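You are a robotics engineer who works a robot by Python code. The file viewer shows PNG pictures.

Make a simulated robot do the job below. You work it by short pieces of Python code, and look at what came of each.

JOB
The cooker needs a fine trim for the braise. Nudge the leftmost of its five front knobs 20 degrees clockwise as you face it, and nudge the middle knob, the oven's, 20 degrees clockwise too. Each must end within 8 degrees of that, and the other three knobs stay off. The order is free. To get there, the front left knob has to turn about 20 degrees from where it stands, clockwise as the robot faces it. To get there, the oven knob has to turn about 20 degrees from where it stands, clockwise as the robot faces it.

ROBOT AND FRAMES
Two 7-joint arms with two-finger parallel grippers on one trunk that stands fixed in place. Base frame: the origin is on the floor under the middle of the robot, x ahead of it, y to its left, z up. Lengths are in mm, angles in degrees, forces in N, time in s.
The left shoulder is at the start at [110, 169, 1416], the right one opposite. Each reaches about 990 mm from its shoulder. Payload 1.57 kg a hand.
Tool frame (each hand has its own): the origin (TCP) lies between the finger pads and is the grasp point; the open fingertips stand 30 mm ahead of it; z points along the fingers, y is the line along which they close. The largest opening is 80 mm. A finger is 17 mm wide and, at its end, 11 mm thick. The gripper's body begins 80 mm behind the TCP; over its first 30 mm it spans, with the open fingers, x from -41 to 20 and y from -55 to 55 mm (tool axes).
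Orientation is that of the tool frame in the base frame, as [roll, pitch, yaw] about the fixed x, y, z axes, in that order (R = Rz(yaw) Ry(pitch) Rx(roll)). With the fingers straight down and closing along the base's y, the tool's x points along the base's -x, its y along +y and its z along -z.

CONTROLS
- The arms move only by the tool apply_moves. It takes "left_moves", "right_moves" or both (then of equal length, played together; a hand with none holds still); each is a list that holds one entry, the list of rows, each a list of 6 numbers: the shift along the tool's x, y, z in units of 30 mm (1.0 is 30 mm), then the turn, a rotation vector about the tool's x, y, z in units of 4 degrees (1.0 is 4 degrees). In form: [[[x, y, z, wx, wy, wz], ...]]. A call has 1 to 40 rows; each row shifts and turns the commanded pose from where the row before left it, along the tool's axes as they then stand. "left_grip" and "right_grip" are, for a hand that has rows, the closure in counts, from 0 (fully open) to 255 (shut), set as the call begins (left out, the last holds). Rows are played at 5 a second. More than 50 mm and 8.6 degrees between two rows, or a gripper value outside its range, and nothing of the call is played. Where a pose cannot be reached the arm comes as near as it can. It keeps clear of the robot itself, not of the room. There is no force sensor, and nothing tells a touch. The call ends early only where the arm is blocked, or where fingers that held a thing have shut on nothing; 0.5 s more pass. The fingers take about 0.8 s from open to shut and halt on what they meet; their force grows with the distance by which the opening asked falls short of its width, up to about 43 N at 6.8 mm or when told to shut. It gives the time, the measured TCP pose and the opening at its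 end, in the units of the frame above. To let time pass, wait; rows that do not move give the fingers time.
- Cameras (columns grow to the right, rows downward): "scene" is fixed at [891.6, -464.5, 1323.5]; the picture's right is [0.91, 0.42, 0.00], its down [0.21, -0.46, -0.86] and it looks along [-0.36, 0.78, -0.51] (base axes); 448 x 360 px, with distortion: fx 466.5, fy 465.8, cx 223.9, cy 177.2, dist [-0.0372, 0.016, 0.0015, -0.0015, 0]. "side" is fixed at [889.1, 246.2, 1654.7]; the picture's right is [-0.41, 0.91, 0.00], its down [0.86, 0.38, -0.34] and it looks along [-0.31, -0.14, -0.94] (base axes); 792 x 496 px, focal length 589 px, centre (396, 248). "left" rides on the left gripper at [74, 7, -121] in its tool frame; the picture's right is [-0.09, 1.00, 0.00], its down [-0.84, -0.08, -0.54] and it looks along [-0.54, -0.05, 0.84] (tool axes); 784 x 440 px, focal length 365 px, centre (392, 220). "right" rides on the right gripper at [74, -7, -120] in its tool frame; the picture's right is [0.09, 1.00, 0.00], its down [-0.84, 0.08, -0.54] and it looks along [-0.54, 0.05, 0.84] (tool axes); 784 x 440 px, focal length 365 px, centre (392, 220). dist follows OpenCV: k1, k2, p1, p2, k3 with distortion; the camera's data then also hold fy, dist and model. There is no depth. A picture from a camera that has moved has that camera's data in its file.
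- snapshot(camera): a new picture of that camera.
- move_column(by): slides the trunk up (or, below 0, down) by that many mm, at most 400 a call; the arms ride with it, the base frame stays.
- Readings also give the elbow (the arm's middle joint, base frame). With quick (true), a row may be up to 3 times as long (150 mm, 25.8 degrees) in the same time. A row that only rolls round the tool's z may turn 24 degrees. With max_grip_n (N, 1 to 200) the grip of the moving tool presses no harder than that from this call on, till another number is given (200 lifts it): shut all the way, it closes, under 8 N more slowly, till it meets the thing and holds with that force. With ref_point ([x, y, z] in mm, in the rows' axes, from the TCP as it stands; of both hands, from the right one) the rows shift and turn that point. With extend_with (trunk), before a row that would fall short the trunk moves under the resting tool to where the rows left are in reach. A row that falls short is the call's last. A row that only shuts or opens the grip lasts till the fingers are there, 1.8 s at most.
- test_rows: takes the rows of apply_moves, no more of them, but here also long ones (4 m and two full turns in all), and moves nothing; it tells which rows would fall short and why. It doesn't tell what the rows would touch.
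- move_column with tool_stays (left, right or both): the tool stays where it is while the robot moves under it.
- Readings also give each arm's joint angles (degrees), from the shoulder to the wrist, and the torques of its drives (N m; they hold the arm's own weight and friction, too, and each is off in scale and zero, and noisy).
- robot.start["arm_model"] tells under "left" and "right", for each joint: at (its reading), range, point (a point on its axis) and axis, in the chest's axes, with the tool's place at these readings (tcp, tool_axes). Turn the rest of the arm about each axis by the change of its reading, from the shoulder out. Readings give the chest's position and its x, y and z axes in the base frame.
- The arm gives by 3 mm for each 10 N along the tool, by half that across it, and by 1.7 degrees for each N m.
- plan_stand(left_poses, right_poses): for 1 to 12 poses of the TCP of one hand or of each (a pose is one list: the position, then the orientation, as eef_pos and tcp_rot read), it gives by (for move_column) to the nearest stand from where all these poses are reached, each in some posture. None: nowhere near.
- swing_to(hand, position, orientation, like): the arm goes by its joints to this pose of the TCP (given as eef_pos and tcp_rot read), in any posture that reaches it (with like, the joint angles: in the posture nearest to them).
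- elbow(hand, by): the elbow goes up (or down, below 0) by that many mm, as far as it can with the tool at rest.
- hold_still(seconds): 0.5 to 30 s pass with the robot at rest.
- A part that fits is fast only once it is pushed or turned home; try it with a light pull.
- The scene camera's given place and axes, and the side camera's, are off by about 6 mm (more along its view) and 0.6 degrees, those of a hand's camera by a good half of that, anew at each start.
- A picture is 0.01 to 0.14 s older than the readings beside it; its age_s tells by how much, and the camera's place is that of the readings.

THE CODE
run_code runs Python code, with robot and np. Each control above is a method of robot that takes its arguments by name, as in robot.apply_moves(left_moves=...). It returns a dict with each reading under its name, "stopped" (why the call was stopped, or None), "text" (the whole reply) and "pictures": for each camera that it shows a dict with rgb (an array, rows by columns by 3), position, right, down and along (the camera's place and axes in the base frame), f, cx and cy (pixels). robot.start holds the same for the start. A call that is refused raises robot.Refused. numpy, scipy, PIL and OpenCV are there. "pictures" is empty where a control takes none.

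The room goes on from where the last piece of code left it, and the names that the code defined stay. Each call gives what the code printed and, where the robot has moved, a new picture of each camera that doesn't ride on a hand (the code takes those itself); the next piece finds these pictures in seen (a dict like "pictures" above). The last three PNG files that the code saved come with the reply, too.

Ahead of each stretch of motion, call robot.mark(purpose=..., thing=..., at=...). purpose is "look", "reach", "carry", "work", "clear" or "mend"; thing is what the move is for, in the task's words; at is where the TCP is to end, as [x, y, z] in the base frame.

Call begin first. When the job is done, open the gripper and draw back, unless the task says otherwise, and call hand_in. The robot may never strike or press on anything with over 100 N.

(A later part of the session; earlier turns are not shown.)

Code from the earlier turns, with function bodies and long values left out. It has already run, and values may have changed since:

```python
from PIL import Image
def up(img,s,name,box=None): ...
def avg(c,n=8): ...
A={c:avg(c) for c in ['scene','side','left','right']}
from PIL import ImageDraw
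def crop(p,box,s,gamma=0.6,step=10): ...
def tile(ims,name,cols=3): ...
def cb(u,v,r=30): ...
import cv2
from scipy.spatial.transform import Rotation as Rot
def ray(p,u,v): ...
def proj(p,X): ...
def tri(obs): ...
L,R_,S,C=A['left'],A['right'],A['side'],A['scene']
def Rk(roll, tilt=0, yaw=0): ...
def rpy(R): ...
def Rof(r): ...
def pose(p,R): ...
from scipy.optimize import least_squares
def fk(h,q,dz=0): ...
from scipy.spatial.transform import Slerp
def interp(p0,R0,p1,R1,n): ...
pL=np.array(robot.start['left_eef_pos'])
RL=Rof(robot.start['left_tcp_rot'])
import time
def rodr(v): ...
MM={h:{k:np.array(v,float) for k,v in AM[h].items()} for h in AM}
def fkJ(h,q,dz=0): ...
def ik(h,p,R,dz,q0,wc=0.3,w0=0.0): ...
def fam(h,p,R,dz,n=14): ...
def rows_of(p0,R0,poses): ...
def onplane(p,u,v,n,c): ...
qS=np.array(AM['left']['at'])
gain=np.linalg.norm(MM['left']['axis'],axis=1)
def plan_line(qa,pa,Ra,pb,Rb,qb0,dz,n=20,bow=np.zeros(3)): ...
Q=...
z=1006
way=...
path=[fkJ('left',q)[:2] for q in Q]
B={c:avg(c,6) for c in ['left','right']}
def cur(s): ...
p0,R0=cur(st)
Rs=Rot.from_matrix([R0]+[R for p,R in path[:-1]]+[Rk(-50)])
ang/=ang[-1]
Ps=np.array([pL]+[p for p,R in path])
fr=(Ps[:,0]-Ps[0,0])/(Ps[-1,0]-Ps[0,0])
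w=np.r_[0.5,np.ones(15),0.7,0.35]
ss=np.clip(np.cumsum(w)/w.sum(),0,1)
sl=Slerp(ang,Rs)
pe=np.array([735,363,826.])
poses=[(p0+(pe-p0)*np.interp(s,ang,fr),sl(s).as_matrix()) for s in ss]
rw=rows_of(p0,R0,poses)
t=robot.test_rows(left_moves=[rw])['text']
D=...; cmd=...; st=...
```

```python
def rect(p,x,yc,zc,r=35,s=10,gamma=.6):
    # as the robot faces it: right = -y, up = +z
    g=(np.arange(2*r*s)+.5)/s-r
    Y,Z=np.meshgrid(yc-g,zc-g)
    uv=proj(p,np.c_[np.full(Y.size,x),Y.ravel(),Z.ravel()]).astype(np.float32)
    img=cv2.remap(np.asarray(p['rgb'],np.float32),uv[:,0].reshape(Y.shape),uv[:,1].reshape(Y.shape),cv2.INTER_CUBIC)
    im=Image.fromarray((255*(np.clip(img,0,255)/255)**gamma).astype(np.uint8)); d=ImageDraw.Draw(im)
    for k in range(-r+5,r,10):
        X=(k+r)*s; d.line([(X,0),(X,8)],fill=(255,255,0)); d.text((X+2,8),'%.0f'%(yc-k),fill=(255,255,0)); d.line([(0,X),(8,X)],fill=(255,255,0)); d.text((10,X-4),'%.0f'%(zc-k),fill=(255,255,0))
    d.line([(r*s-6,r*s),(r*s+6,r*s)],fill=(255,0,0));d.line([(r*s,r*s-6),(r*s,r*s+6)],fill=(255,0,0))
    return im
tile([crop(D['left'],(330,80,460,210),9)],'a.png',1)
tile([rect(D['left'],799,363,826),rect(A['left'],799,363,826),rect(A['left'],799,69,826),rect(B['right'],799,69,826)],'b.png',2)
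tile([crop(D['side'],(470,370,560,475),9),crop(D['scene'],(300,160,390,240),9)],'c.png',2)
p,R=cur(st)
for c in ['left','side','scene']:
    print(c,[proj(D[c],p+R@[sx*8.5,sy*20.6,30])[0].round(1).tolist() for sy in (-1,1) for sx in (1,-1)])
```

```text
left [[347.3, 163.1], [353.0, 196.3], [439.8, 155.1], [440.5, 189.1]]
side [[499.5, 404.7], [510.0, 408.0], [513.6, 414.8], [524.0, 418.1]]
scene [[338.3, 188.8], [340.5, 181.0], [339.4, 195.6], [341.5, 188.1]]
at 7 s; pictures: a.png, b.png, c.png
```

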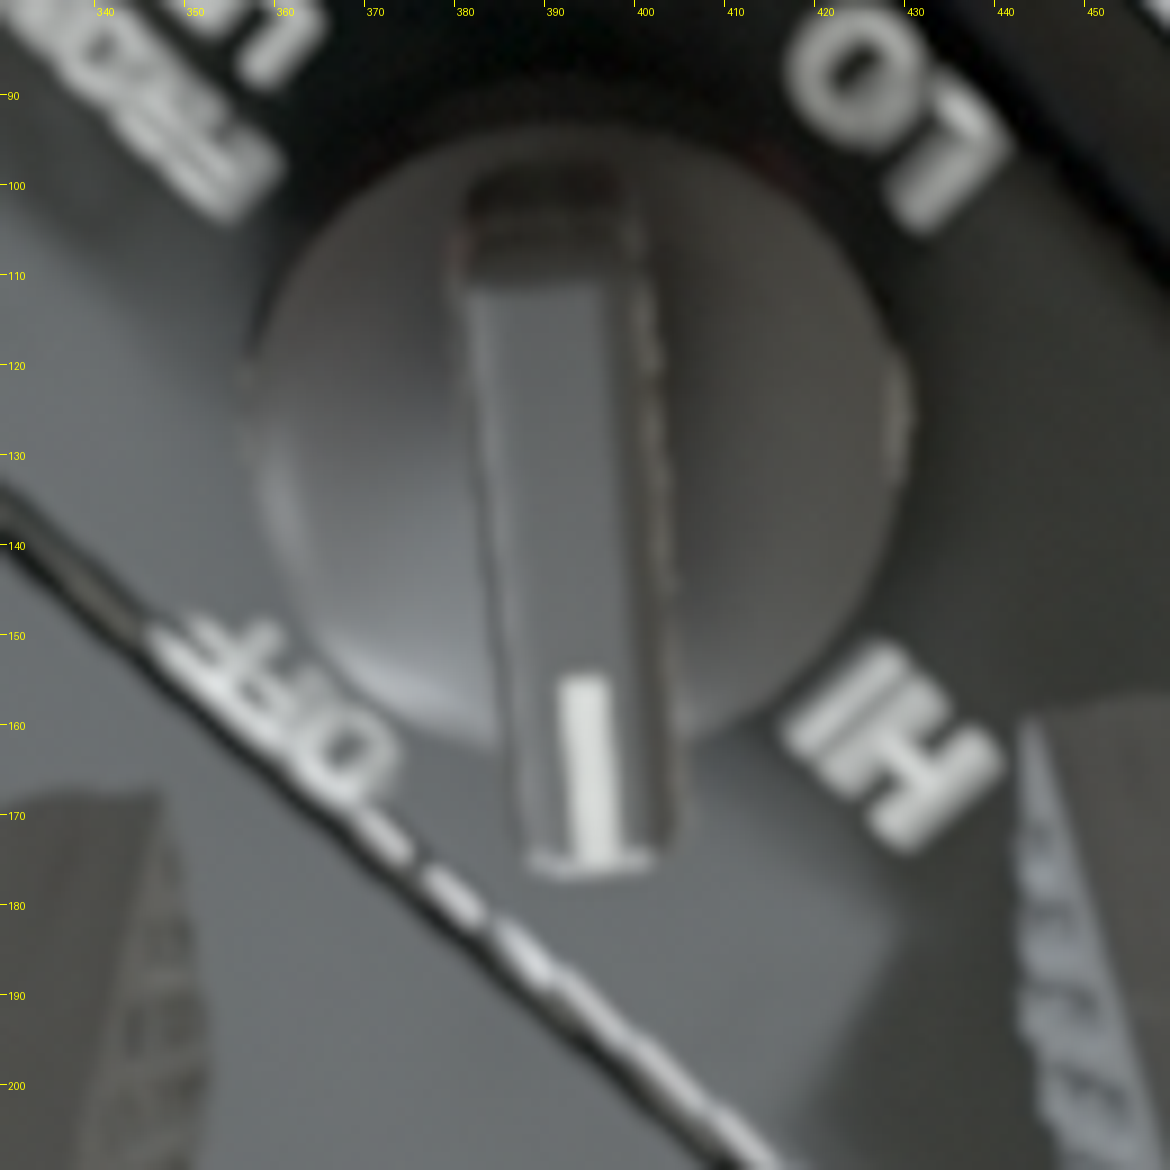

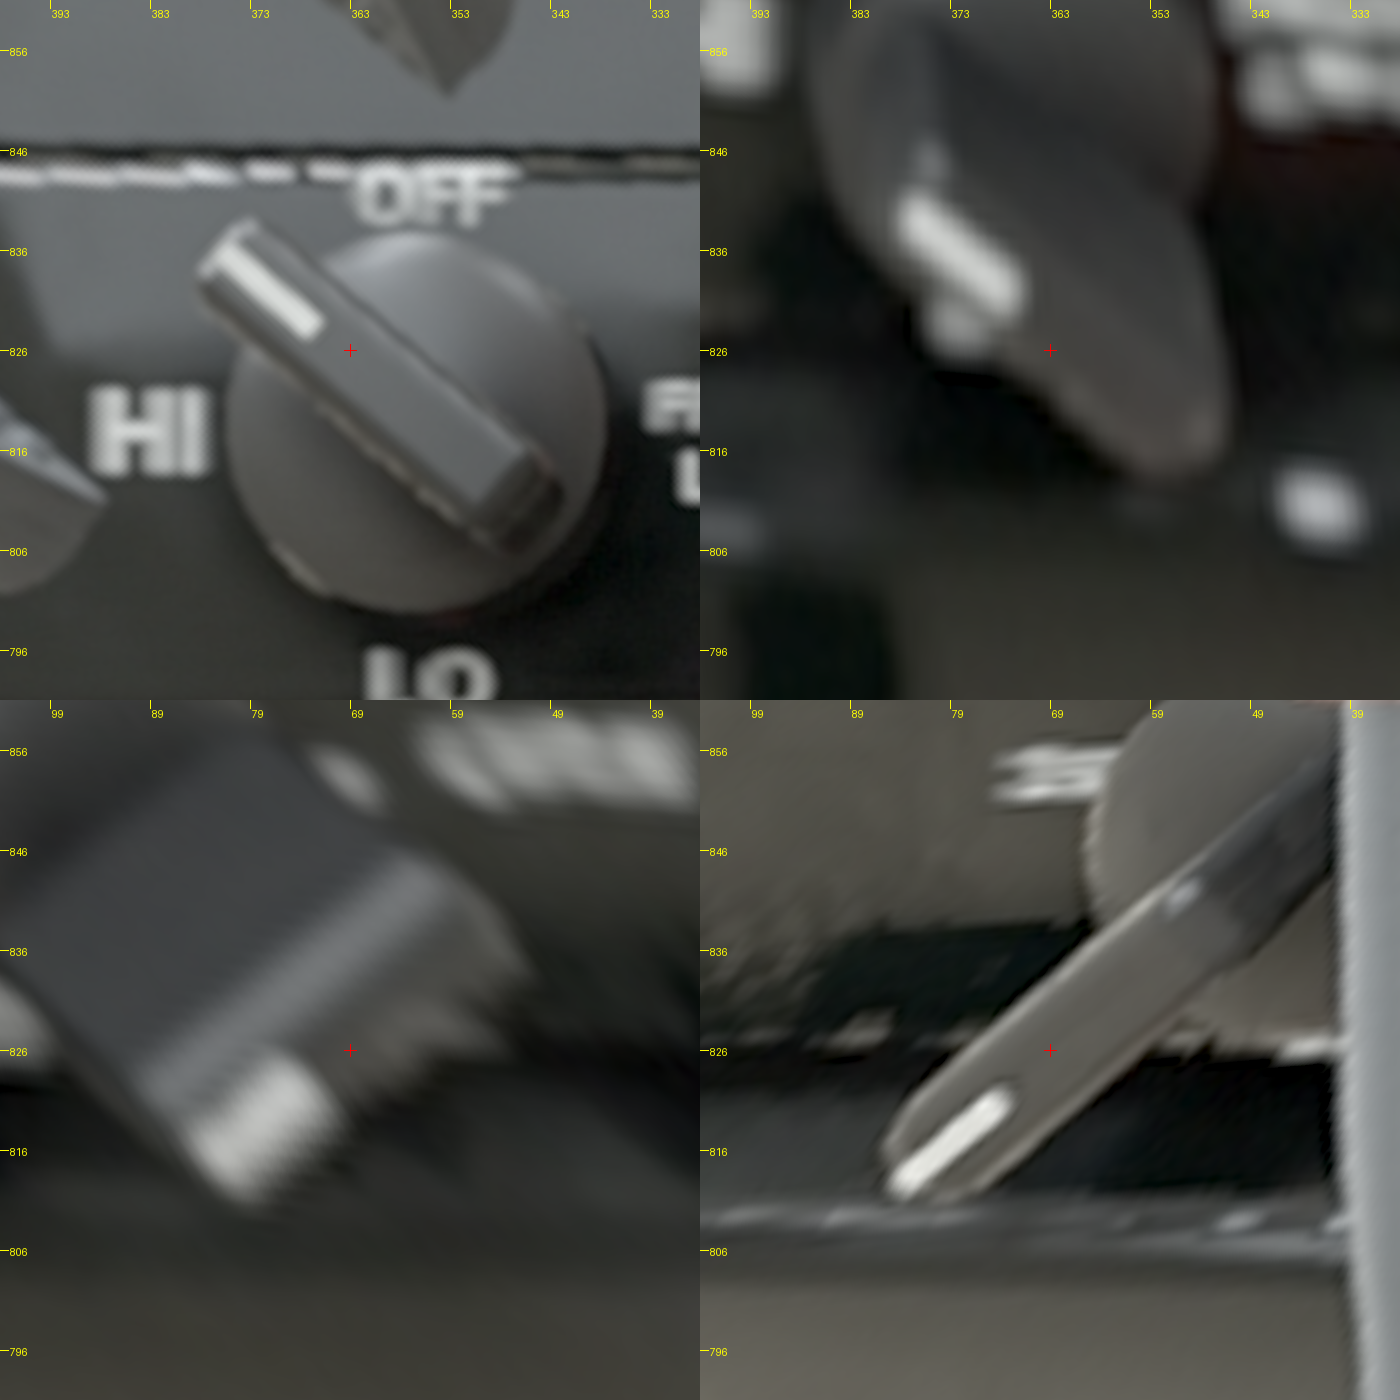

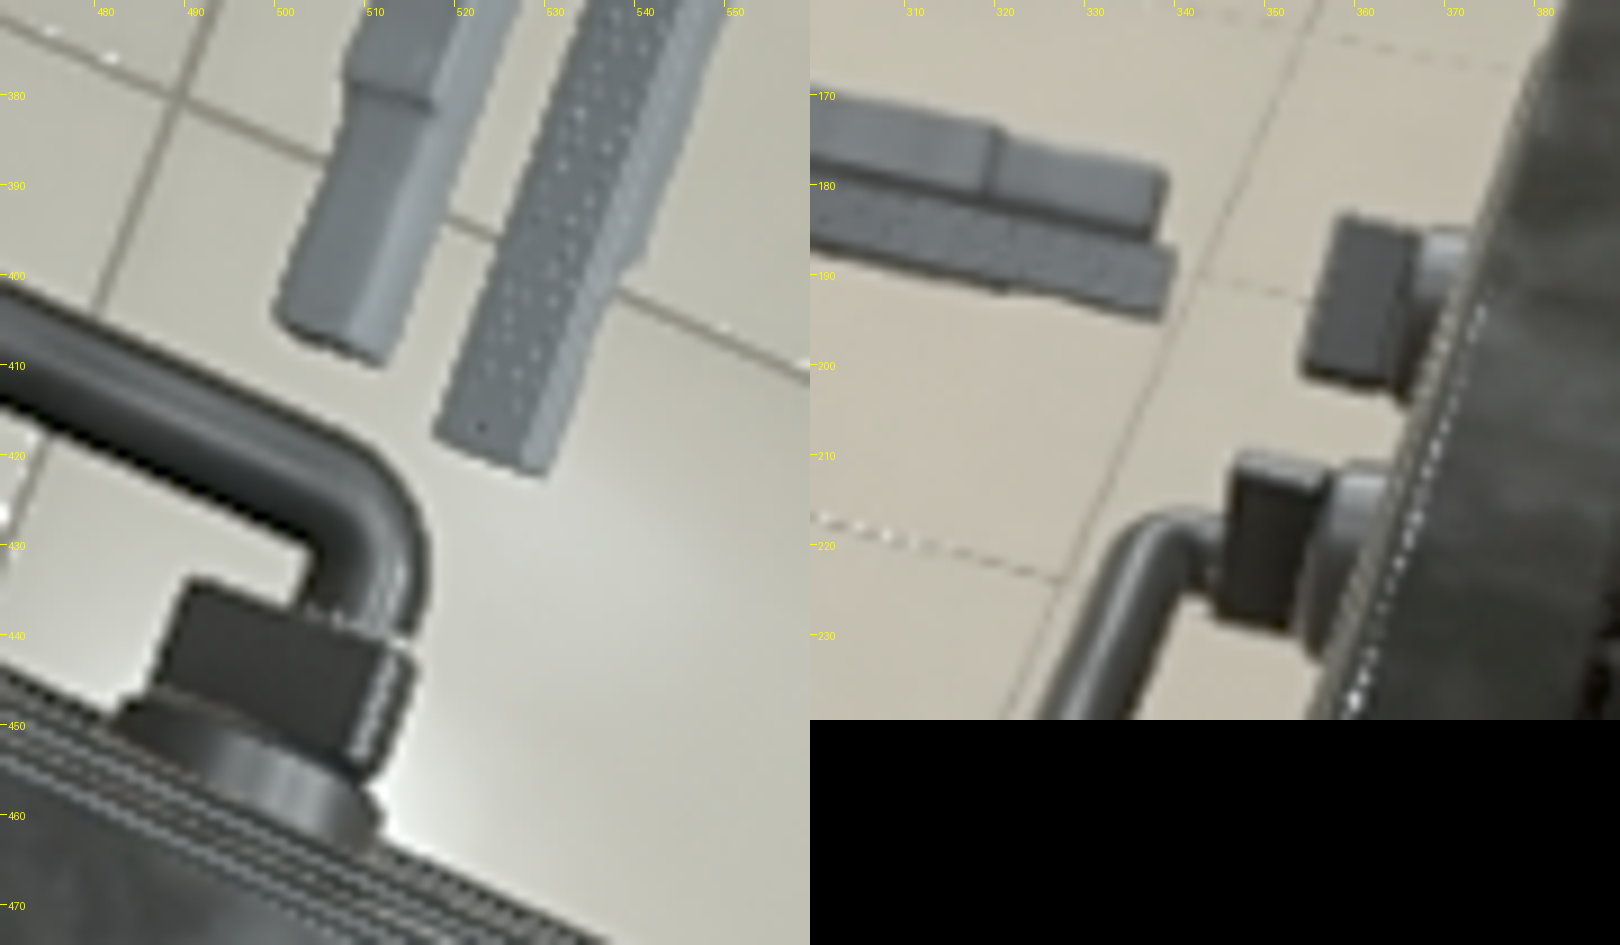

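```python
def adj(p,x):
    M=np.array([p['right'],p['down'],p['along']]).T; q=dict(p)
    q['position']=np.array(p['position'])+M@x[:3]; M=M@rodr(np.radians(x[3:6]))
    q['right'],q['down'],q['along']=M.T; return q
pD,RD=cur(st)
cams=['left','right','side','scene']
known=[('left',D['left'],pD+RD@[8.5,-20.6,30],347.5,167.5),('left',D['left'],pD+RD@[-8.5,-20.6,30],353,199),('left',D['left'],pD+RD@[8.5,20.6,30],443.3,158.7),('left',D['left'],pD+RD@[-8.5,20.6,30],442.5,192),
('left',A['left'],pL+RL@[8.5,-40,30],305.3,170.5),('left',A['left'],pL+RL@[-8.5,-40,30],313.3,203),('left',A['left'],pL+RL@[8.5,40,30],489.7,156),('left',A['left'],pL+RL@[-8.5,40,30],487.7,188),
('side',D['side'],pD+RD@[8.5,20.6,30],517.7,418),('side',D['side'],pD+RD@[-8.5,20.6,30],527,421.5),('side',D['side'],pD+RD@[-8.5,-20.6,30],512.3,410.2),
('scene',D['scene'],pD+RD@[8.5,20.6,30],338.5,195),('scene',D['scene'],pD+RD@[-8.5,20.6,30],340.3,187.3)]
pR=np.array(robot.start['right_eef_pos']);RR=Rof(robot.start['right_tcp_rot'])
known+=[('right',A['right'],pR+RR@[8.5,-40,30],305.7,150.5),('right',A['right'],pR+RR@[8.5,40,30],489.5,166.5),('right',A['right'],pR+RR@[-8.5,-40,30],307.3,184),('right',A['right'],pR+RR@[-8.5,40,30],480.5,199)]
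# knob features: (cam, pic, knob, feature(0 inner mark end,1 outer,2 tail), u, v, sigma)
uvB=proj(B['right'],[[799,73.7,821.3],[799,84.7,812.2]])
ob=[('left',L,2,0,124,307,1),('left',L,2,1,137,300.5,1),('left',L,1,0,282.3,301.5,1),('left',L,1,1,279,312,1),('left',L,0,0,374,294.5,1),('left',L,0,1,384.5,299.8,1),
('right',R_,2,0,557.3,184.5,1),('right',R_,2,1,564,182,1),('right',R_,1,0,725.5,202,1),('right',R_,1,1,735.5,208.2,1),('right',R_,3,0,380.3,173,1),('right',R_,3,1,380.2,179.5,1),
('right',B['right'],2,0,*uvB[0],.7),('right',B['right'],2,1,*uvB[1],.7),('right',B['right'],3,0,374,291,1),('right',B['right'],3,1,373.5,306.5,1),
('left',D['left'],0,0,394.3,154.5,.7),('left',D['left'],0,1,396,175,.7),('left',D['left'],0,2,390.8,111.5,1.5),
('side',S,0,1,514,441,1),('side',S,1,1,436,405.5,1),('side',S,3,1,187,292.5,1),('scene',C,0,1,358,184,1.5),('scene',C,1,1,346.7,211,1.5)]
def kp(x,k,f):
    x0,sl_,z0=x[24:27]; y=x[27+k]; a=np.radians([x[31],0,x[32],0][k]); r=[x[33],x[34],-x[34]][f]
    return np.array([x0+sl_*(y-69),y+r*np.sin(a),z0+r*np.cos(a)])
def res(x):
    o=[]
    for c,p,X,u,v in known: i=cams.index(c); o+=list((proj(adj(p,x[6*i:6*i+6]),X)[0]-[u,v])/1.5)
    for c,p,k,f,u,v,s in ob: i=cams.index(c); o+=list((proj(adj(p,x[6*i:6*i+6]),kp(x,k,f))[0]-[u,v])/s)
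    for i in range(4): o+=list(x[6*i:6*i+6]/(np.array([2,2,2,.25,.25,.25])*(1 if i<2 else 2)))
    return np.array(o)
x0=np.r_[np.zeros(24),799,0,826,363,263,69,-125,49,130,6,18]
s=least_squares(res,x0); xb=s.x
print(xb[:24].reshape(4,6).round(2)); print(xb[24:].round(3)); print(np.sqrt(np.diag(np.linalg.inv(s.jac.T@s.jac)))[24:].round(2)); print(s.fun.round(1))
Sa=adj(S,xb[12:18]); 
print('bar front/base k2',onplane(Sa,436,405.3,[0,0,1],xb[26]+18).round(1),onplane(Sa,430.3,419.5,[0,0,1],xb[26]+18).round(1))
print('bar front/base k1',onplane(Sa,514.3,441,[0,0,1],xb[26]+12).round(1),onplane(Sa,509.5,455.5,[0,0,1],xb[26]+12).round(1))
```

```text
[[-1.52 -2.08  1.86 -0.1  -0.25 -0.09]
 [-2.54  0.4   2.03 -0.04 -0.2  -0.06]
 [-0.51 -1.66 -3.38  0.27 -0.24  0.19]
 [-0.03  0.28  0.09 -0.07  0.07  0.05]]
[ 799.214   -0.     824.723  359.364  259.436   64.819 -128.817   49.108
  130.716    5.171   18.176]
[0.55 0.   0.43 0.47 0.85 0.9  0.55 1.25 2.17 0.41 0.34]
[ 2.9 -0.7  3.   0.6  1.5 -0.1  2.4  0.5 -2.  -0.2 -1.8  0.1 -3.5 -0.9
 -3.3  0.9 -0.6 -0.   0.1 -0.1  0.6  0.7  0.2 -0.1  0.4  0.   1.1 -0.2
 -1.6 -0.5  0.8  0.5 -1.2 -0.2  0.3  0.  -0.3  0.7  0.   0.5  0.2 -1.2
  0.6  0.4 -1.3  0.1 -0.2  0.  -1.3 -0.2  0.5 -0.  -0.3 -0.3 -0.3  0.1
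 -0.6 -1.   0.9  0.2 -0.3  0.8  0.6  0.5  0.2 -0.3  0.2 -1.   0.3  1.2
  0.1 -1.1  0.6  0.2 -0.3 -0.5 -0.4 -0.2 -0.1  0.2 -0.4 -0.  -0.8 -1.
  0.9 -0.4 -1.  -0.4 -1.3  0.2  1.  -0.2 -0.8 -0.2 -0.1 -0.4 -0.8  0.5
 -0.5  0.4 -0.   0.1  0.  -0.1  0.1  0.1]
bar front/base k2 [799.4 260.  842.7] [819.5 260.2 842.7]
bar front/base k1 [799.1 372.7 836.7] [818.7 373.1 836.7]
at 7 s; pictures: none, as the robot has not moved
```

```python
r=robot.snapshot(camera='left'); print(r['text']); print(r.keys())
print(D['left']['position'],RD.T@(D['left']['position']-pD),RD.T@D['left']['along'],RD.T@D['left']['right'])
print(L['position'],RL.T@(L['position']-pL),RL.T@L['along'],RL.T@L['right'])
print(r['pictures']['left']['position'])
t=robot.test_rows(left_moves=[[[0,0,1,0,0,0]]]); print({k:v for k,v in t.items() if k!='pictures'})
```

```text
taken
dict_keys(['stopped', 'text', 'taken', 'pictures'])
[614.9 310.1 774. ] [  73.58096558    4.76376009 -120.49451479] [-0.54137832 -0.04610254  0.83942542] [-0.09134413  0.99583093 -0.00425513]
[ 514.9  412.8 1124.7] [  73.22017997    8.19011994 -120.25962406] [-0.54133271 -0.05023521  0.83930446] [-9.31050178e-02  9.95700709e-01 -4.62814790e-04]
[614.9 310.1 774. ]
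{'stopped': None, 'text': 'every row is in reach', 'every row is in reach': ''}
at 7 s; pictures: scene, side
```

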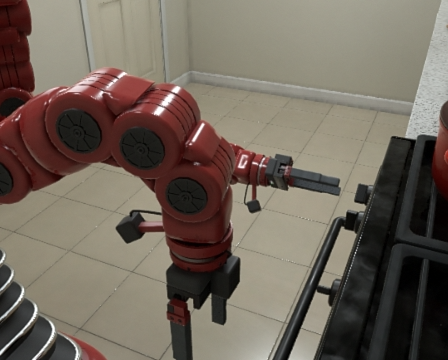

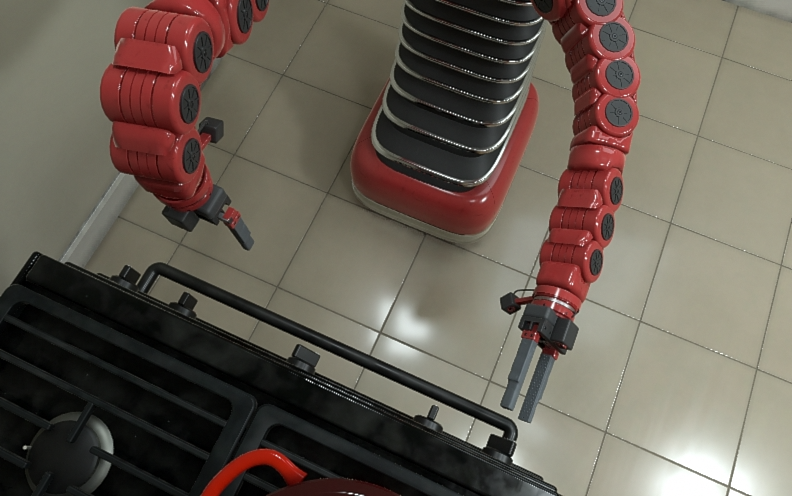

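```python
def orth(M): U,_,V=np.linalg.svd(M); return U@V
def camM(p): return np.array([p['right'],p['down'],p['along']]).T
MT={'left':(np.array([74,7,-121.]),orth(RL.T@camM(L)+RD.T@camM(D['left']))),'right':(np.array([74,-7,-120.]),orth(RR.T@camM(R_)))}
def tcp_from_cam(p,h='left'):
    R=orth(camM(p))@MT[h][1].T; return p['position']-R@MT[h][0],R
pD2,RD2=tcp_from_cam(D['left']);pL2,RL2=tcp_from_cam(L);pR2,RR2=tcp_from_cam(R_,'right')
print(pD2,pD,pL2,pL,pR2,pR)
kn2=[]
for c,p,X,u,v in known:
    if p is A['left']: X=pL2+RL2@RL.T@(X-pL)
    elif p is A['right']: X=pR2+RR2@RR.T@(X-pR)
    else: X=pD2+RD2@RD.T@(X-pD)
    kn2.append((c,p,X,u,v))
known0=known; known=kn2
s=least_squares(res,x0); xb=s.x
print(xb[:24].reshape(4,6).round(2)); print(xb[24:].round(3)); print(s.fun.round(1))
K1=np.array([xb[24]+xb[25]*(xb[27]-69),xb[27],xb[26]]);KO=np.array([xb[24],xb[29],xb[26]])
print('K1',K1,'in tool',RD2.T@(K1-pD2),'KO',KO)
Sa=adj(S,xb[12:18])
print('bar front/base k1',onplane(Sa,514.3,441,[0,0,1],xb[26]+12).round(1),onplane(Sa,509.5,455.5,[0,0,1],xb[26]+12).round(1))
```

```text
[735.71893561 362.67518236 826.95880473] [735.2 363.6 825.2] [ 588.471941    405.29396261 1003.46952157] [ 587.7  404.4 1004.2] [ 701.59236866 -121.43788277 1066.13038842] [ 702.2 -122.2 1064.3]
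[[-2.14 -2.01  2.58 -0.15 -0.2  -0.12]
 [-1.6   0.77  1.26 -0.04 -0.26 -0.07]
 [-0.39 -1.48 -2.57  0.27 -0.25  0.18]
 [-0.01  0.16  0.11 -0.03  0.09  0.05]]
[ 7.99218e+02 -1.00000e-03  8.25329e+02  3.59277e+02  2.59693e+02
  6.56010e+01 -1.28160e+02  4.91740e+01  1.30794e+02  5.18000e+00
  1.81480e+01]
[ 0.9 -0.7  1.   0.5 -0.6 -0.1  0.4  0.5  0.2 -0.2  0.2  0.  -1.5 -0.9
 -1.4  0.8 -0.8 -0.  -0.1 -0.1  0.3  0.7  0.3 -0.2  0.5 -0.1  0.8 -0.3
 -1.1 -0.5  0.5  0.5 -0.7 -0.1  0.2  0.1 -0.4  0.7  0.1  0.6  0.3 -1.2
  0.7  0.4 -1.2  0.2 -0.1  0.  -1.2 -0.2  0.4 -0.1 -0.5 -0.3 -0.2  0.1
 -0.5 -0.9  0.9  0.1 -0.3  0.8  0.5  0.5  0.1 -0.4  0.1 -1.   0.2  1.2
  0.  -1.1  0.7  0.2 -0.1 -0.5 -0.4 -0.2 -0.2  0.3 -0.5 -0.  -1.1 -1.
  1.3 -0.6 -0.8 -0.5 -0.8  0.4  0.6 -0.2 -1.  -0.3 -0.1 -0.4 -0.6  0.5
 -0.5  0.4 -0.   0.   0.  -0.1  0.2  0.1]
K1 [799.03423323 359.27692185 825.32948255] in tool [ 3.81826405 -1.09025104 63.30293824] KO [799.21775466  65.60087013 825.32948255]
bar front/base k1 [799.1 372.4 837.3] [818.7 372.9 837.3]
at 7 s; pictures: none, as the robot has not moved
```

```python
def ease(n):
    w=np.sin(np.pi*(np.arange(n)+.5)/n)**.7; return np.cumsum(w)/w.sum()
def line(a,b,n):
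    rv=Rot.from_matrix(a[1].T@b[1]).as_rotvec()
    return [(np.array(a[0],float)+(np.array(b[0],float)-a[0])*s,a[1]@rodr(rv*s)) for s in ease(n)]
def play(poses,**kw):
    global cmd,st
    st=robot.apply_moves(left_moves=[rows_of(cmd[0],cmd[1],poses)],**kw); cmd=poses[-1]
    print('stopped:',st['stopped']); print('\n'.join(l for l in st['text'].split('\n') if not l.startswith(('right','chest axes','trunk'))))
    p,R=cur(st); print('err',(p-cmd[0]).round(1),np.degrees(Rot.from_matrix(cmd[1].T@R).as_rotvec()).round(2))
robot.mark(purpose="reach",thing="leftmost front knob",at=[784,359.5,825])
play(line(cmd,([784,359.5,825],Rk(-49.2)),5))
E={c:avg(c,6) for c in ['left','side','scene']}
print(tcp_from_cam(E['left'])[0])
tile([crop(E['left'],(300,100,500,280),6)],'a.png',1)
tile([crop(E['side'],(460,380,550,485),9),crop(E['scene'],(310,160,400,240),9)],'c.png',2)
```

```text
stopped: None
clock: 9.7
left_eef_pos: [784.3, 359.9, 827.1]
left_tcp_rot: [-89.7, 40.8, -89.7]
left_grip_width: 41.2
left_joint angles: [-41.5, 9.2, 34.2, 1.6, -7.0, 11.9, 110.6]
left_joint torques: [-0.4, 6.1, 9.83, 3.38, 0.66, 0.48, 0.05]
left_elbow: [367.5, 271.0, 873.9]
left joints allow a turn about the tool's z of: [310.0, -100.0]
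chest position: [3.4, 0.4, 1150.9]
err [0.3 0.4 2.1] [ 0.1  -0.23  0.  ]
[785.78869066 359.86398551 828.16226916]
at 10 s; pictures: scene, side, a.png, c.png
```

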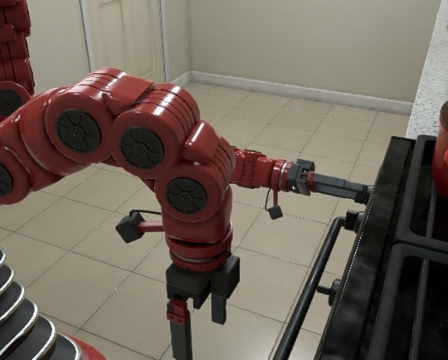

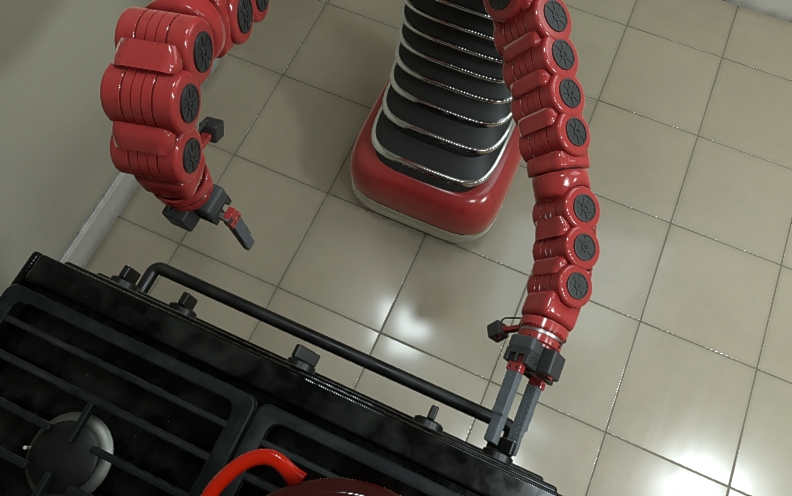

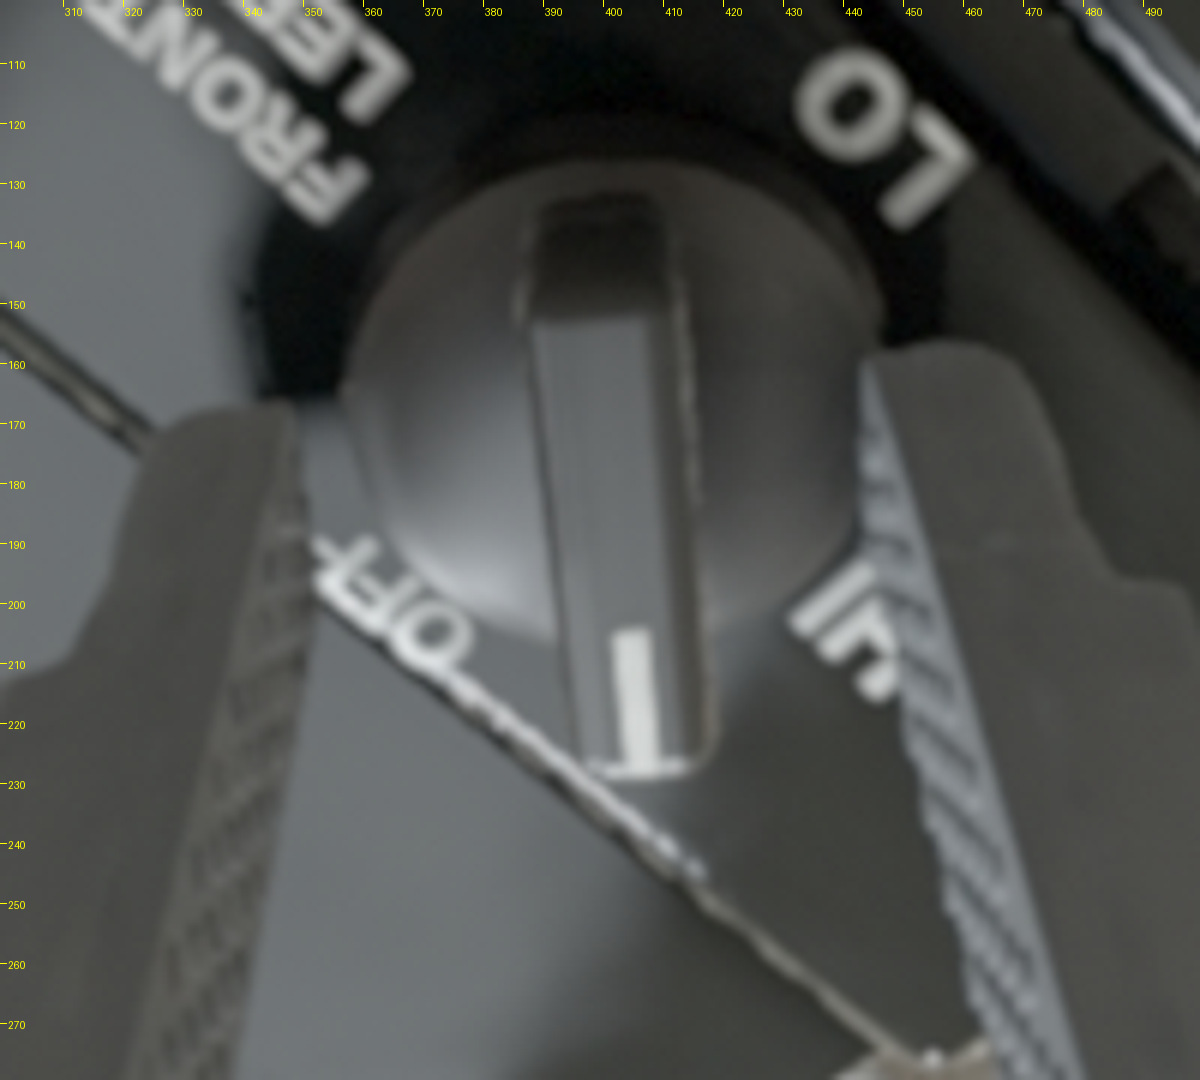

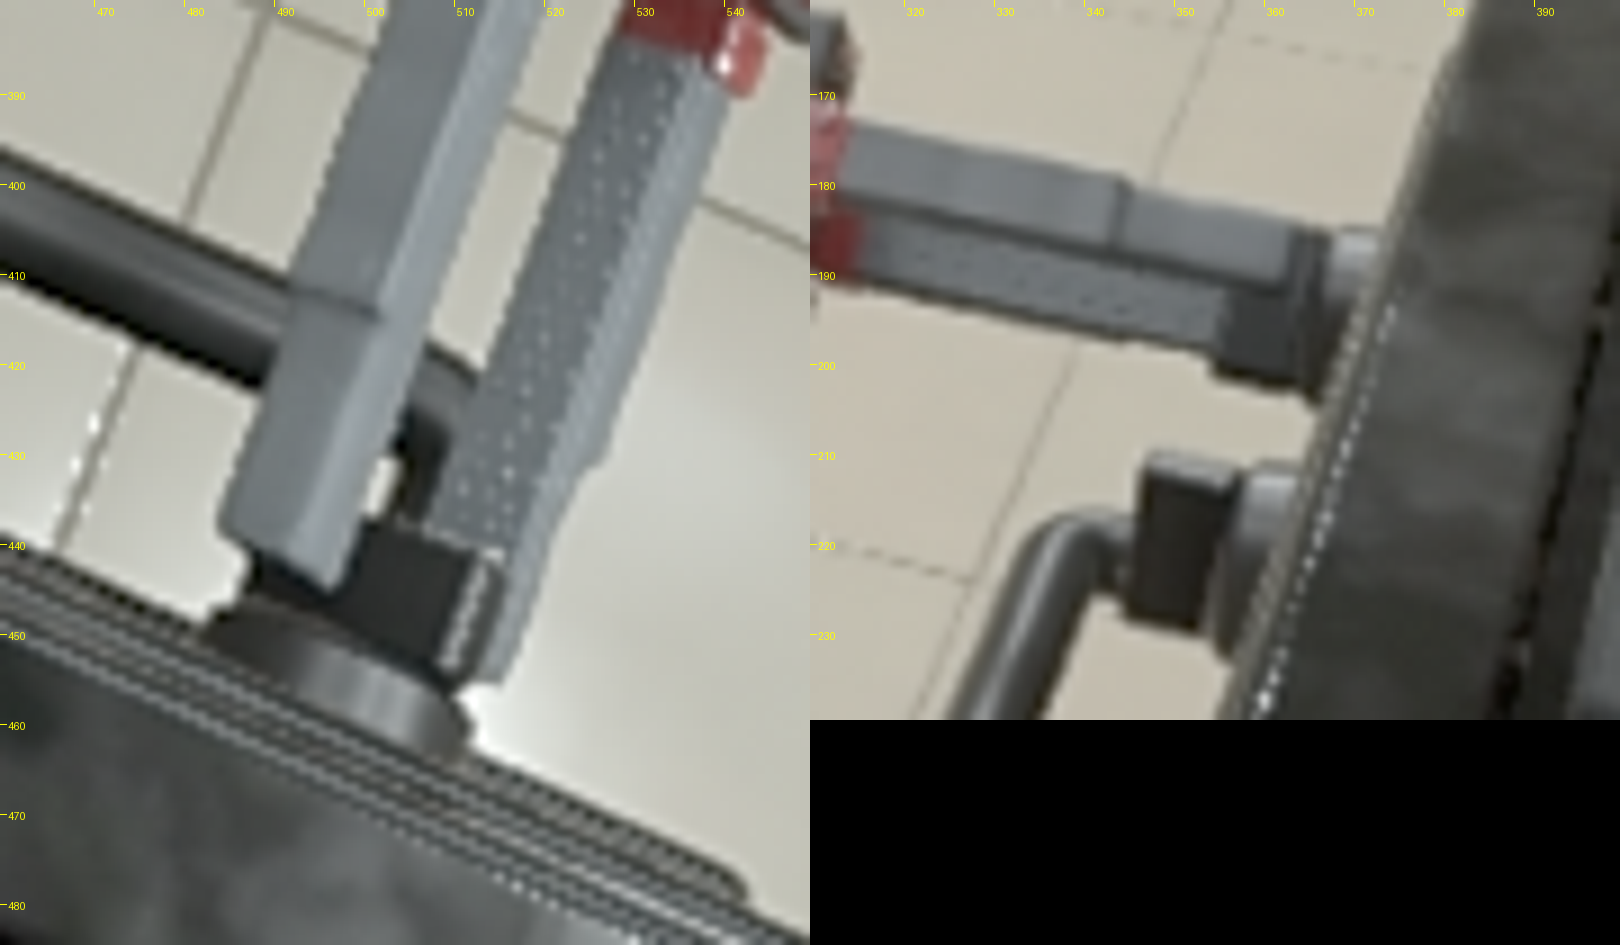

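```python
def LC(p): return adj(p,xb[:6])
def mark_fit(p,yc,zc,x=799.1,r=30,s=10,thr=.72):
    # white mark on the knob face, in the face plane
    im=np.asarray(rect(p,x,yc,zc,r=r,s=s,gamma=1),float).mean(2)
    return im
def bar_meas(p,yc,zc,a0,x=799.1):
    # angle (ccw from up) and lateral offset by edge alignment along the bar
    g=np.asarray(p['rgb'],np.float32).mean(2); best=[]
    al=np.arange(-14,15,.25); ac=np.arange(-9,9,.1)
    for a in np.arange(a0-12,a0+12,.2):
        d=np.array([0,np.sin(np.radians(a)),np.cos(np.radians(a))]); n=np.array([0,d[2],-d[1]])
        X=np.array([x,yc,zc])+al[:,None,None]*d+ac[None,:,None]*n
        uv=proj(p,X.reshape(-1,3)).astype(np.float32)
        im=cv2.remap(g,uv[:,0].reshape(X.shape[:2]),uv[:,1].reshape(X.shape[:2]),cv2.INTER_CUBIC)
        gr=np.diff(np.sqrt(np.clip(im,1,None)),axis=1); gr=np.tanh(gr/.08)
        best.append(((gr.mean(0)**2).sum(),a))
    return round(max(best)[1],1)
pE,RE=tcp_from_cam(E['left'])
a_in=onplane(LC(E['left']),404.5,204.3,[1,0,0],799.1);a_out=onplane(LC(E['left']),406.2,227.5,[1,0,0],799.1)
dirb=np.array([0,np.sin(np.radians(49.2)),np.cos(np.radians(49.2))])
cen=(a_in+a_out)/2-dirb*11.66; off=RE.T@(cen-pE); print(a_in,a_out,cen,off)
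print('start angle',bar_meas(LC(D['left']),359.3,825.3,49),bar_meas(LC(E['left']),cen[1],cen[2],49), 'oven',bar_meas(adj(B['right'],xb[6:12]),65.6,825.3,130))
assert np.abs(off[:2]).max()<4
tgt=(cmd[0]+cmd[1]@[off[0]*.9,off[1]*.9,0],cmd[1])
play(line(cmd,tgt,2)+[tgt]*3,left_grip=255,max_grip_n=20)
F={c:avg(c,6) for c in ['left','side']}
print(tcp_from_cam(F['left'])[0])
tile([crop(F['left'],(300,100,500,280),4),rect(LC(F['left']),799.1,359.3,825.3)],'a.png',2)
```

```text
[799.1        363.98987072 828.2521548 ] [799.1        372.80316656 836.01641568] [799.1        359.56995629 824.515401  ] [ 2.61497477  2.65536719 13.29240343]
start angle 50.0 49.8 oven 131.0
stopped: None
clock: 12.0
left_eef_pos: [784.4, 357.8, 823.9]
left_tcp_rot: [-90.0, 40.8, -90.0]
left_grip_width: 10.9
left_joint angles: [-36.8, 8.4, 32.7, 3.9, -6.5, 10.3, 110.4]
left_joint torques: [0.92, 2.4, 9.21, -4.59, 0.44, -1.46, 0.07]
left_elbow: [358.5, 282.9, 867.5]
left joints allow a turn about the tool's z of: [310.0, -100.0]
chest position: [3.2, -0.1, 1151.2]
err [ 0.4 -1.5  2.2] [ 0. -0.  0.]
[783.86144338 358.07507503 825.17023919]
at 12 s; pictures: scene, side, a.png
```

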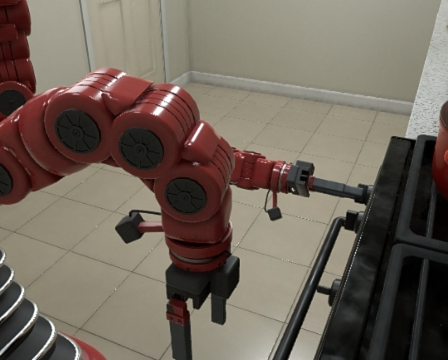

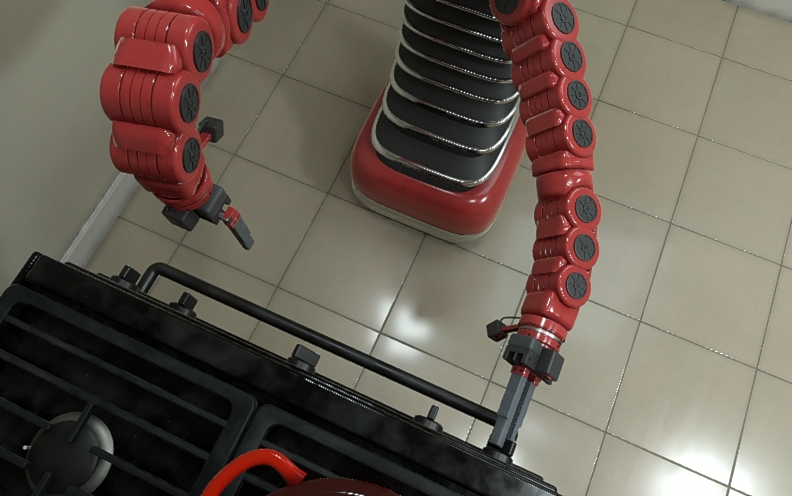

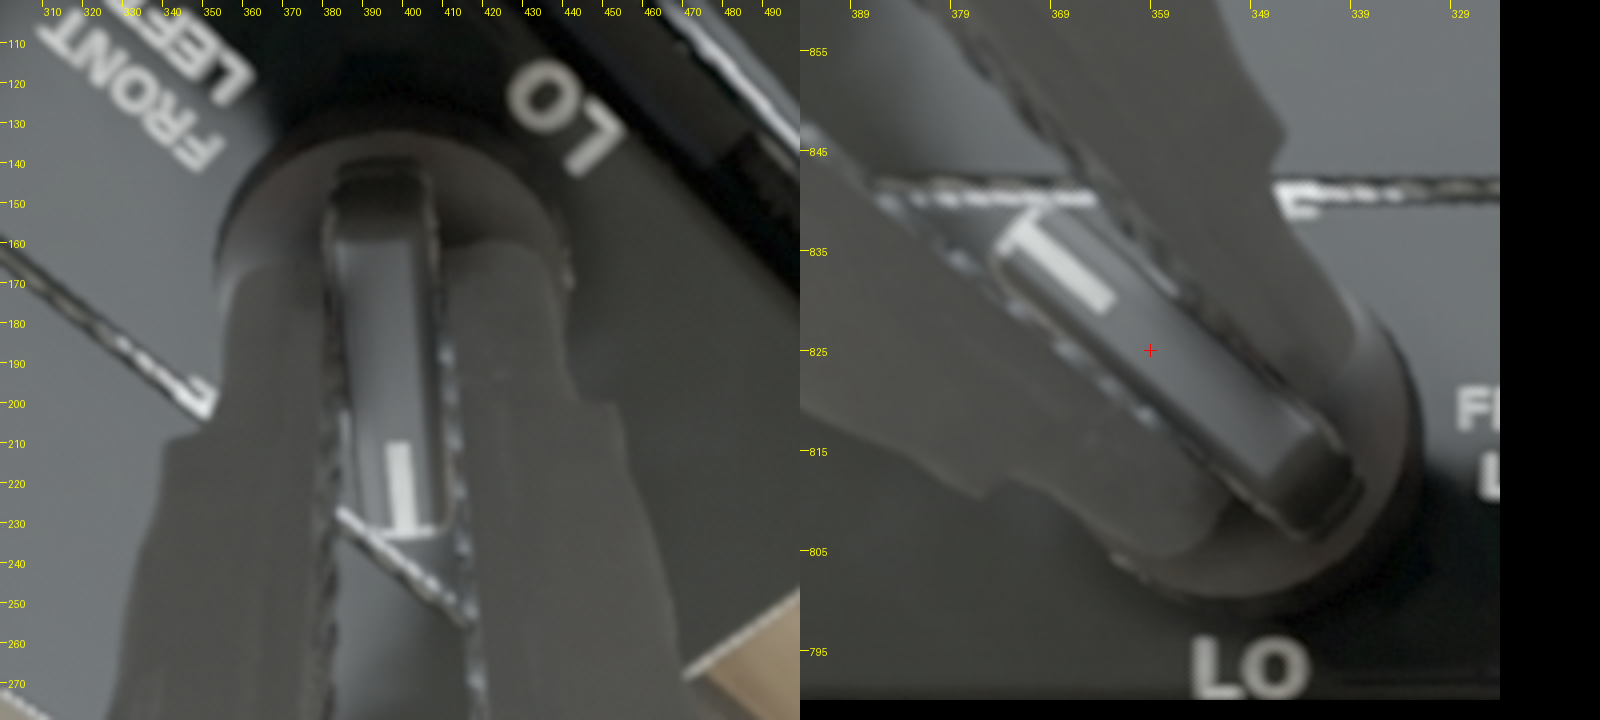

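```python
robot.mark(purpose="work",thing="leftmost front knob",at=[784,359,824])
play(line(cmd,(cmd[0]+[0,-.3,1.2],Rk(-29.4)),6))
G={c:avg(c,6) for c in ['left','side']}
print(tcp_from_cam(G['left'])[0], 'angle',bar_meas(LC(G['left']),359.3,825.3,30))
tile([rect(LC(F['left']),799.1,359.3,825.3),rect(LC(G['left']),799.1,359.3,825.3)],'a.png',2)
```

```text
stopped: None
clock: 13.8
left_eef_pos: [784.4, 358.3, 823.6]
left_tcp_rot: [-89.9, 60.5, -89.7]
left_grip_width: 10.9
left_joint angles: [-27.6, 8.1, 30.1, 7.5, -11.4, 8.2, 92.4]
left_joint torques: [0.07, 9.66, 10.38, 8.59, 0.61, 2.37, -0.07]
left_elbow: [352.9, 295.2, 857.4]
left joints allow a turn about the tool's z of: [300.0, -80.0]
chest position: [4.7, 1.2, 1148.9]
err [ 0.4 -0.7  0.7] [-0.16 -0.15 -0.1 ]
[783.17836399 359.48660722 824.25173645] angle 29.0
at 14 s; pictures: scene, side, a.png
```

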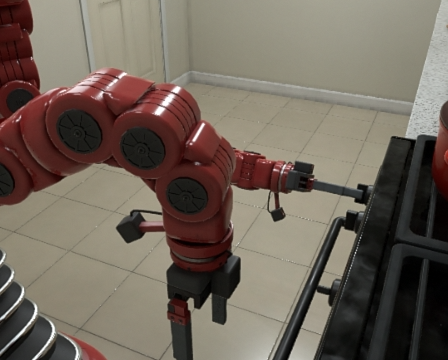

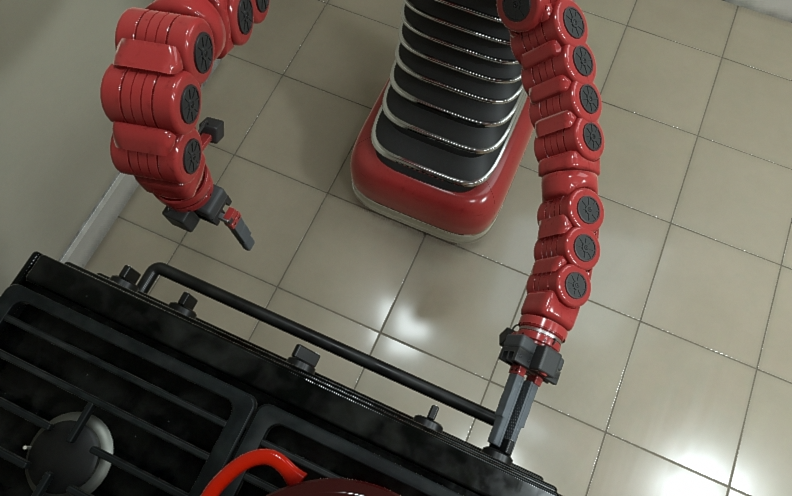

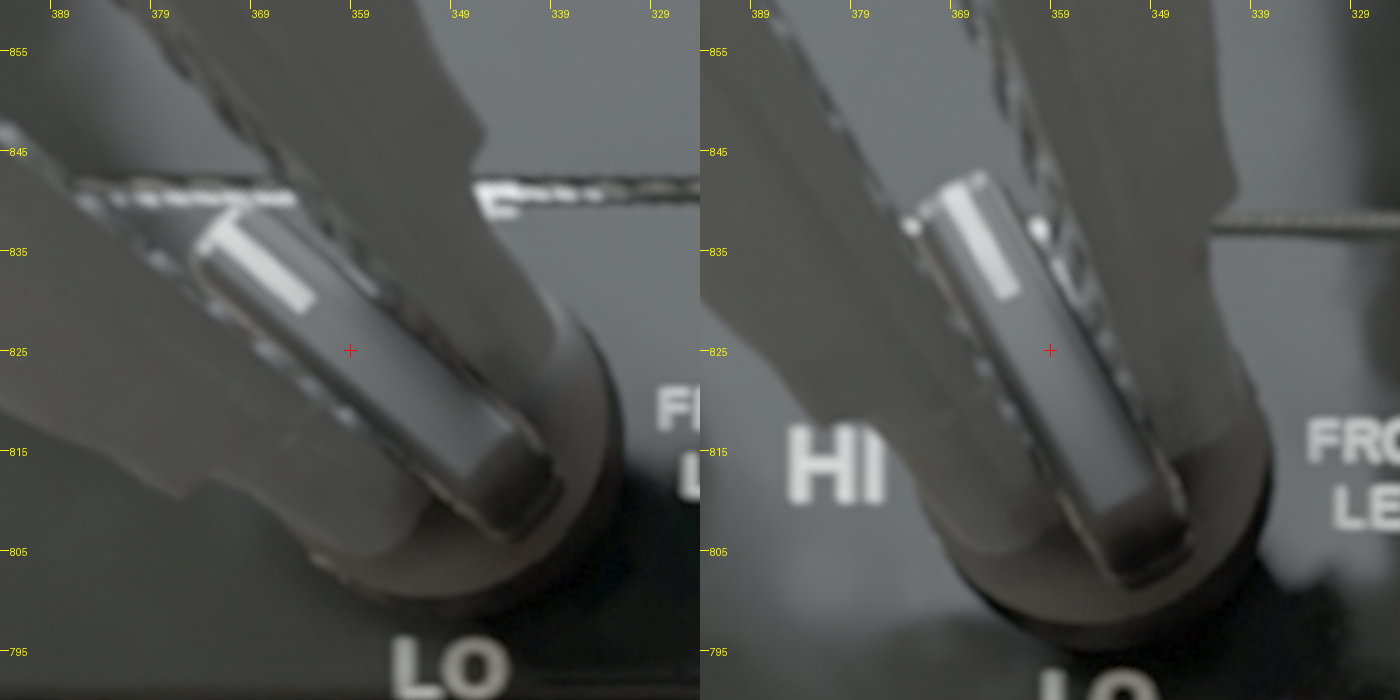

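```python
robot.mark(purpose="clear",thing="leftmost front knob",at=[742,359,824])
back=(np.array([742,359,824.]),cmd[1])
pre=(np.array([742,65.6,824.5]),Rk(49))
allp=[cmd]+line(cmd,back,4)+line(back,pre,14)+[([784,65.6,824.5],Rk(49)),([784,65.6,824.5],Rk(69)),([700,65.6,824.5],Rk(69))]
t=robot.test_rows(left_moves=[rows_of(cmd[0],cmd[1],allp)])['text'];print(t)
play([cmd]+line(cmd,back,4),left_grip=125)
H={c:avg(c,6) for c in ['left','side']}
print(tcp_from_cam(H['left'])[0], 'angle',bar_meas(LC(H['left']),359.3,825.3,30))
tile([rect(LC(D['left']),799.1,359.3,825.3),rect(LC(H['left']),799.1,359.3,825.3)],'a.png',2)
```

```text
every row is in reach
stopped: None
clock: 16.3
left_eef_pos: [739.8, 360.3, 828.1]
left_tcp_rot: [-90.0, 60.5, -89.9]
left_grip_width: 41.1
left_joint angles: [-17.1, 3.8, 29.9, 14.4, -3.8, 4.0, 91.1]
left_joint torques: [-0.05, 7.88, 7.84, 3.51, 0.26, 0.18, 0.01]
left_elbow: [298.2, 330.3, 846.0]
left joints allow a turn about the tool's z of: [310.0, -100.0]
chest position: [2.5, -0.3, 1149.7]
err [-2.2  1.3  4.1] [-0.09 -0.05 -0.1 ]
[740.98500081 359.53042052 827.35355529] angle 29.6
at 16 s; pictures: scene, side, a.png
```

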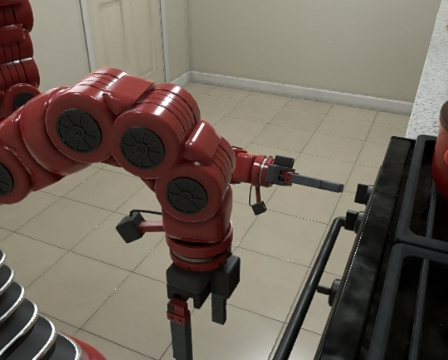

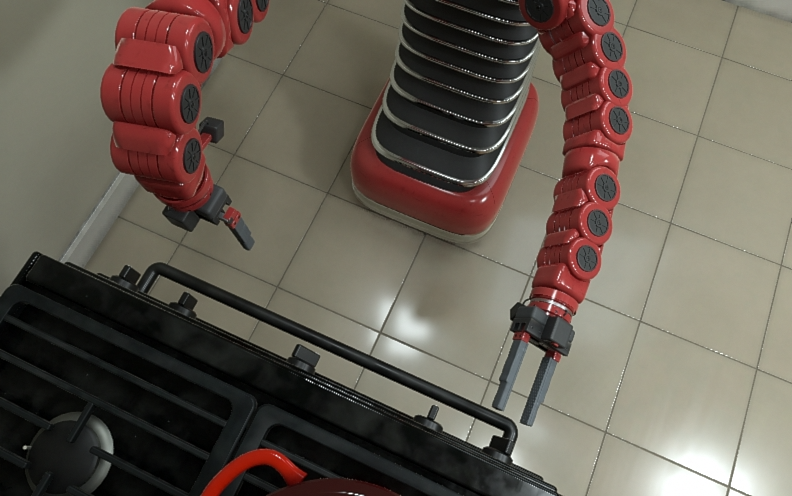

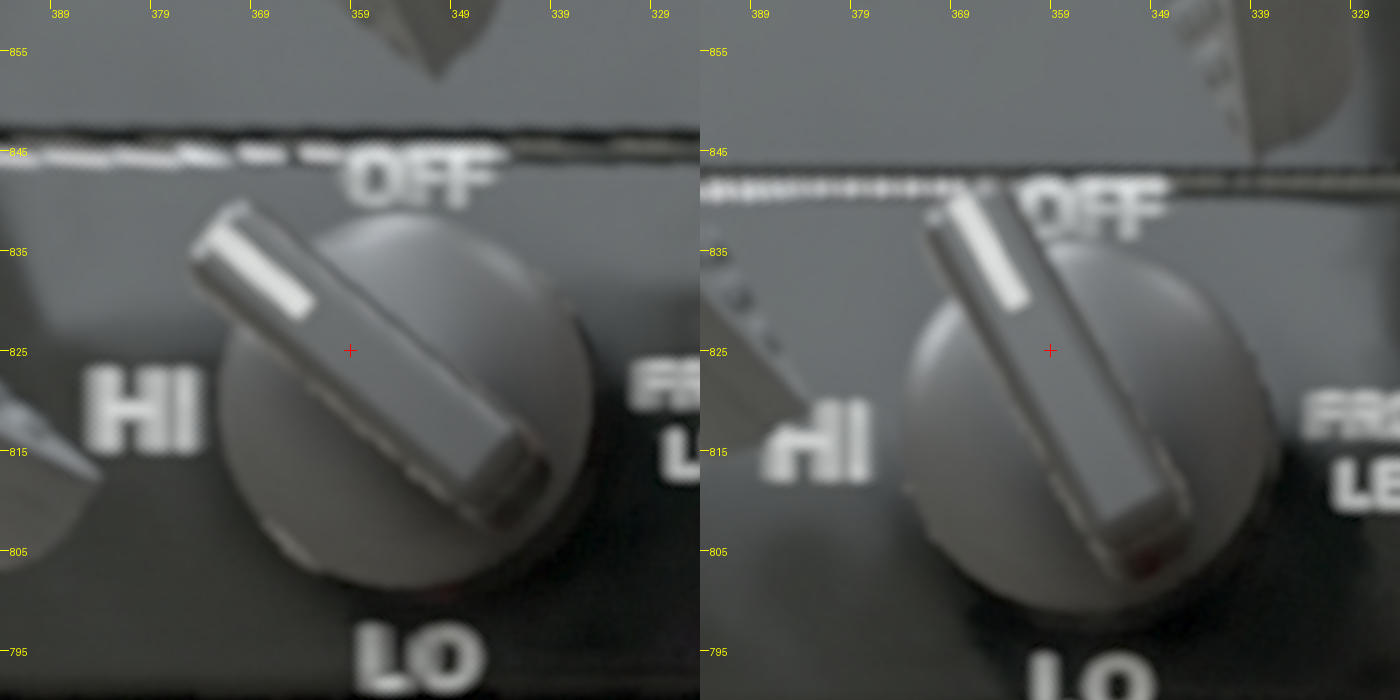

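```python
cmd=((cur(st)[0]+tcp_from_cam(H['left'])[0])/2,cmd[1])
pre=(np.array([742,65.6,824.8]),Rk(49))
ps=line(cmd,pre,13); rw=rows_of(*cmd,ps); print(np.max([[30*np.linalg.norm(r[:3]),4*np.linalg.norm(r[3:])] for r in rw],0))
t=robot.test_rows(left_moves=[rows_of(*cmd,ps+[([784,65.6,824.5],Rk(49)),([784,65.6,824.5],Rk(69)),([700,65.6,824.5],Rk(69))])])['text'];print(t)
if t.startswith('every row'):
    robot.mark(purpose="reach",thing="oven knob",at=[784,65.6,825])
    play(ps)
    I={c:avg(c,6) for c in ['left','side']}
    print(tcp_from_cam(I['left'])[0], 'angle',bar_meas(LC(I['left']),65.6,825.3,131))
    tile([crop(I['left'],(320,80,470,220),5),rect(LC(I['left']),799.1,65.6,825.3)],'a.png',2)
    up((255*(I['left']['rgb']/255)**.7).astype(np.uint8),1.5,'l2.png')
```

```text
[32.00068555  8.5238282 ]
every row is in reach
stopped: None
clock: 20.2
left_eef_pos: [741.8, 64.0, 822.1]
left_tcp_rot: [89.7, 41.1, 89.8]
left_grip_width: 41.1
left_joint angles: [-47.3, 2.7, 24.4, 19.7, -41.6, -12.9, 40.5]
left_joint torques: [0.28, 8.26, 6.42, 3.93, -0.63, -0.05, -0.05]
left_elbow: [327.8, 171.3, 820.7]
left joints allow a turn about the tool's z of: [230.0, -360.0]
chest position: [3.3, 0.2, 1149.9]
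err [-0.2 -1.6 -2.7] [-0.17 -0.15 -0.1 ]
[742.71381753  64.44715702 822.56614297] angle 129.8
at 20 s; pictures: scene, side, a.png, l2.png
```

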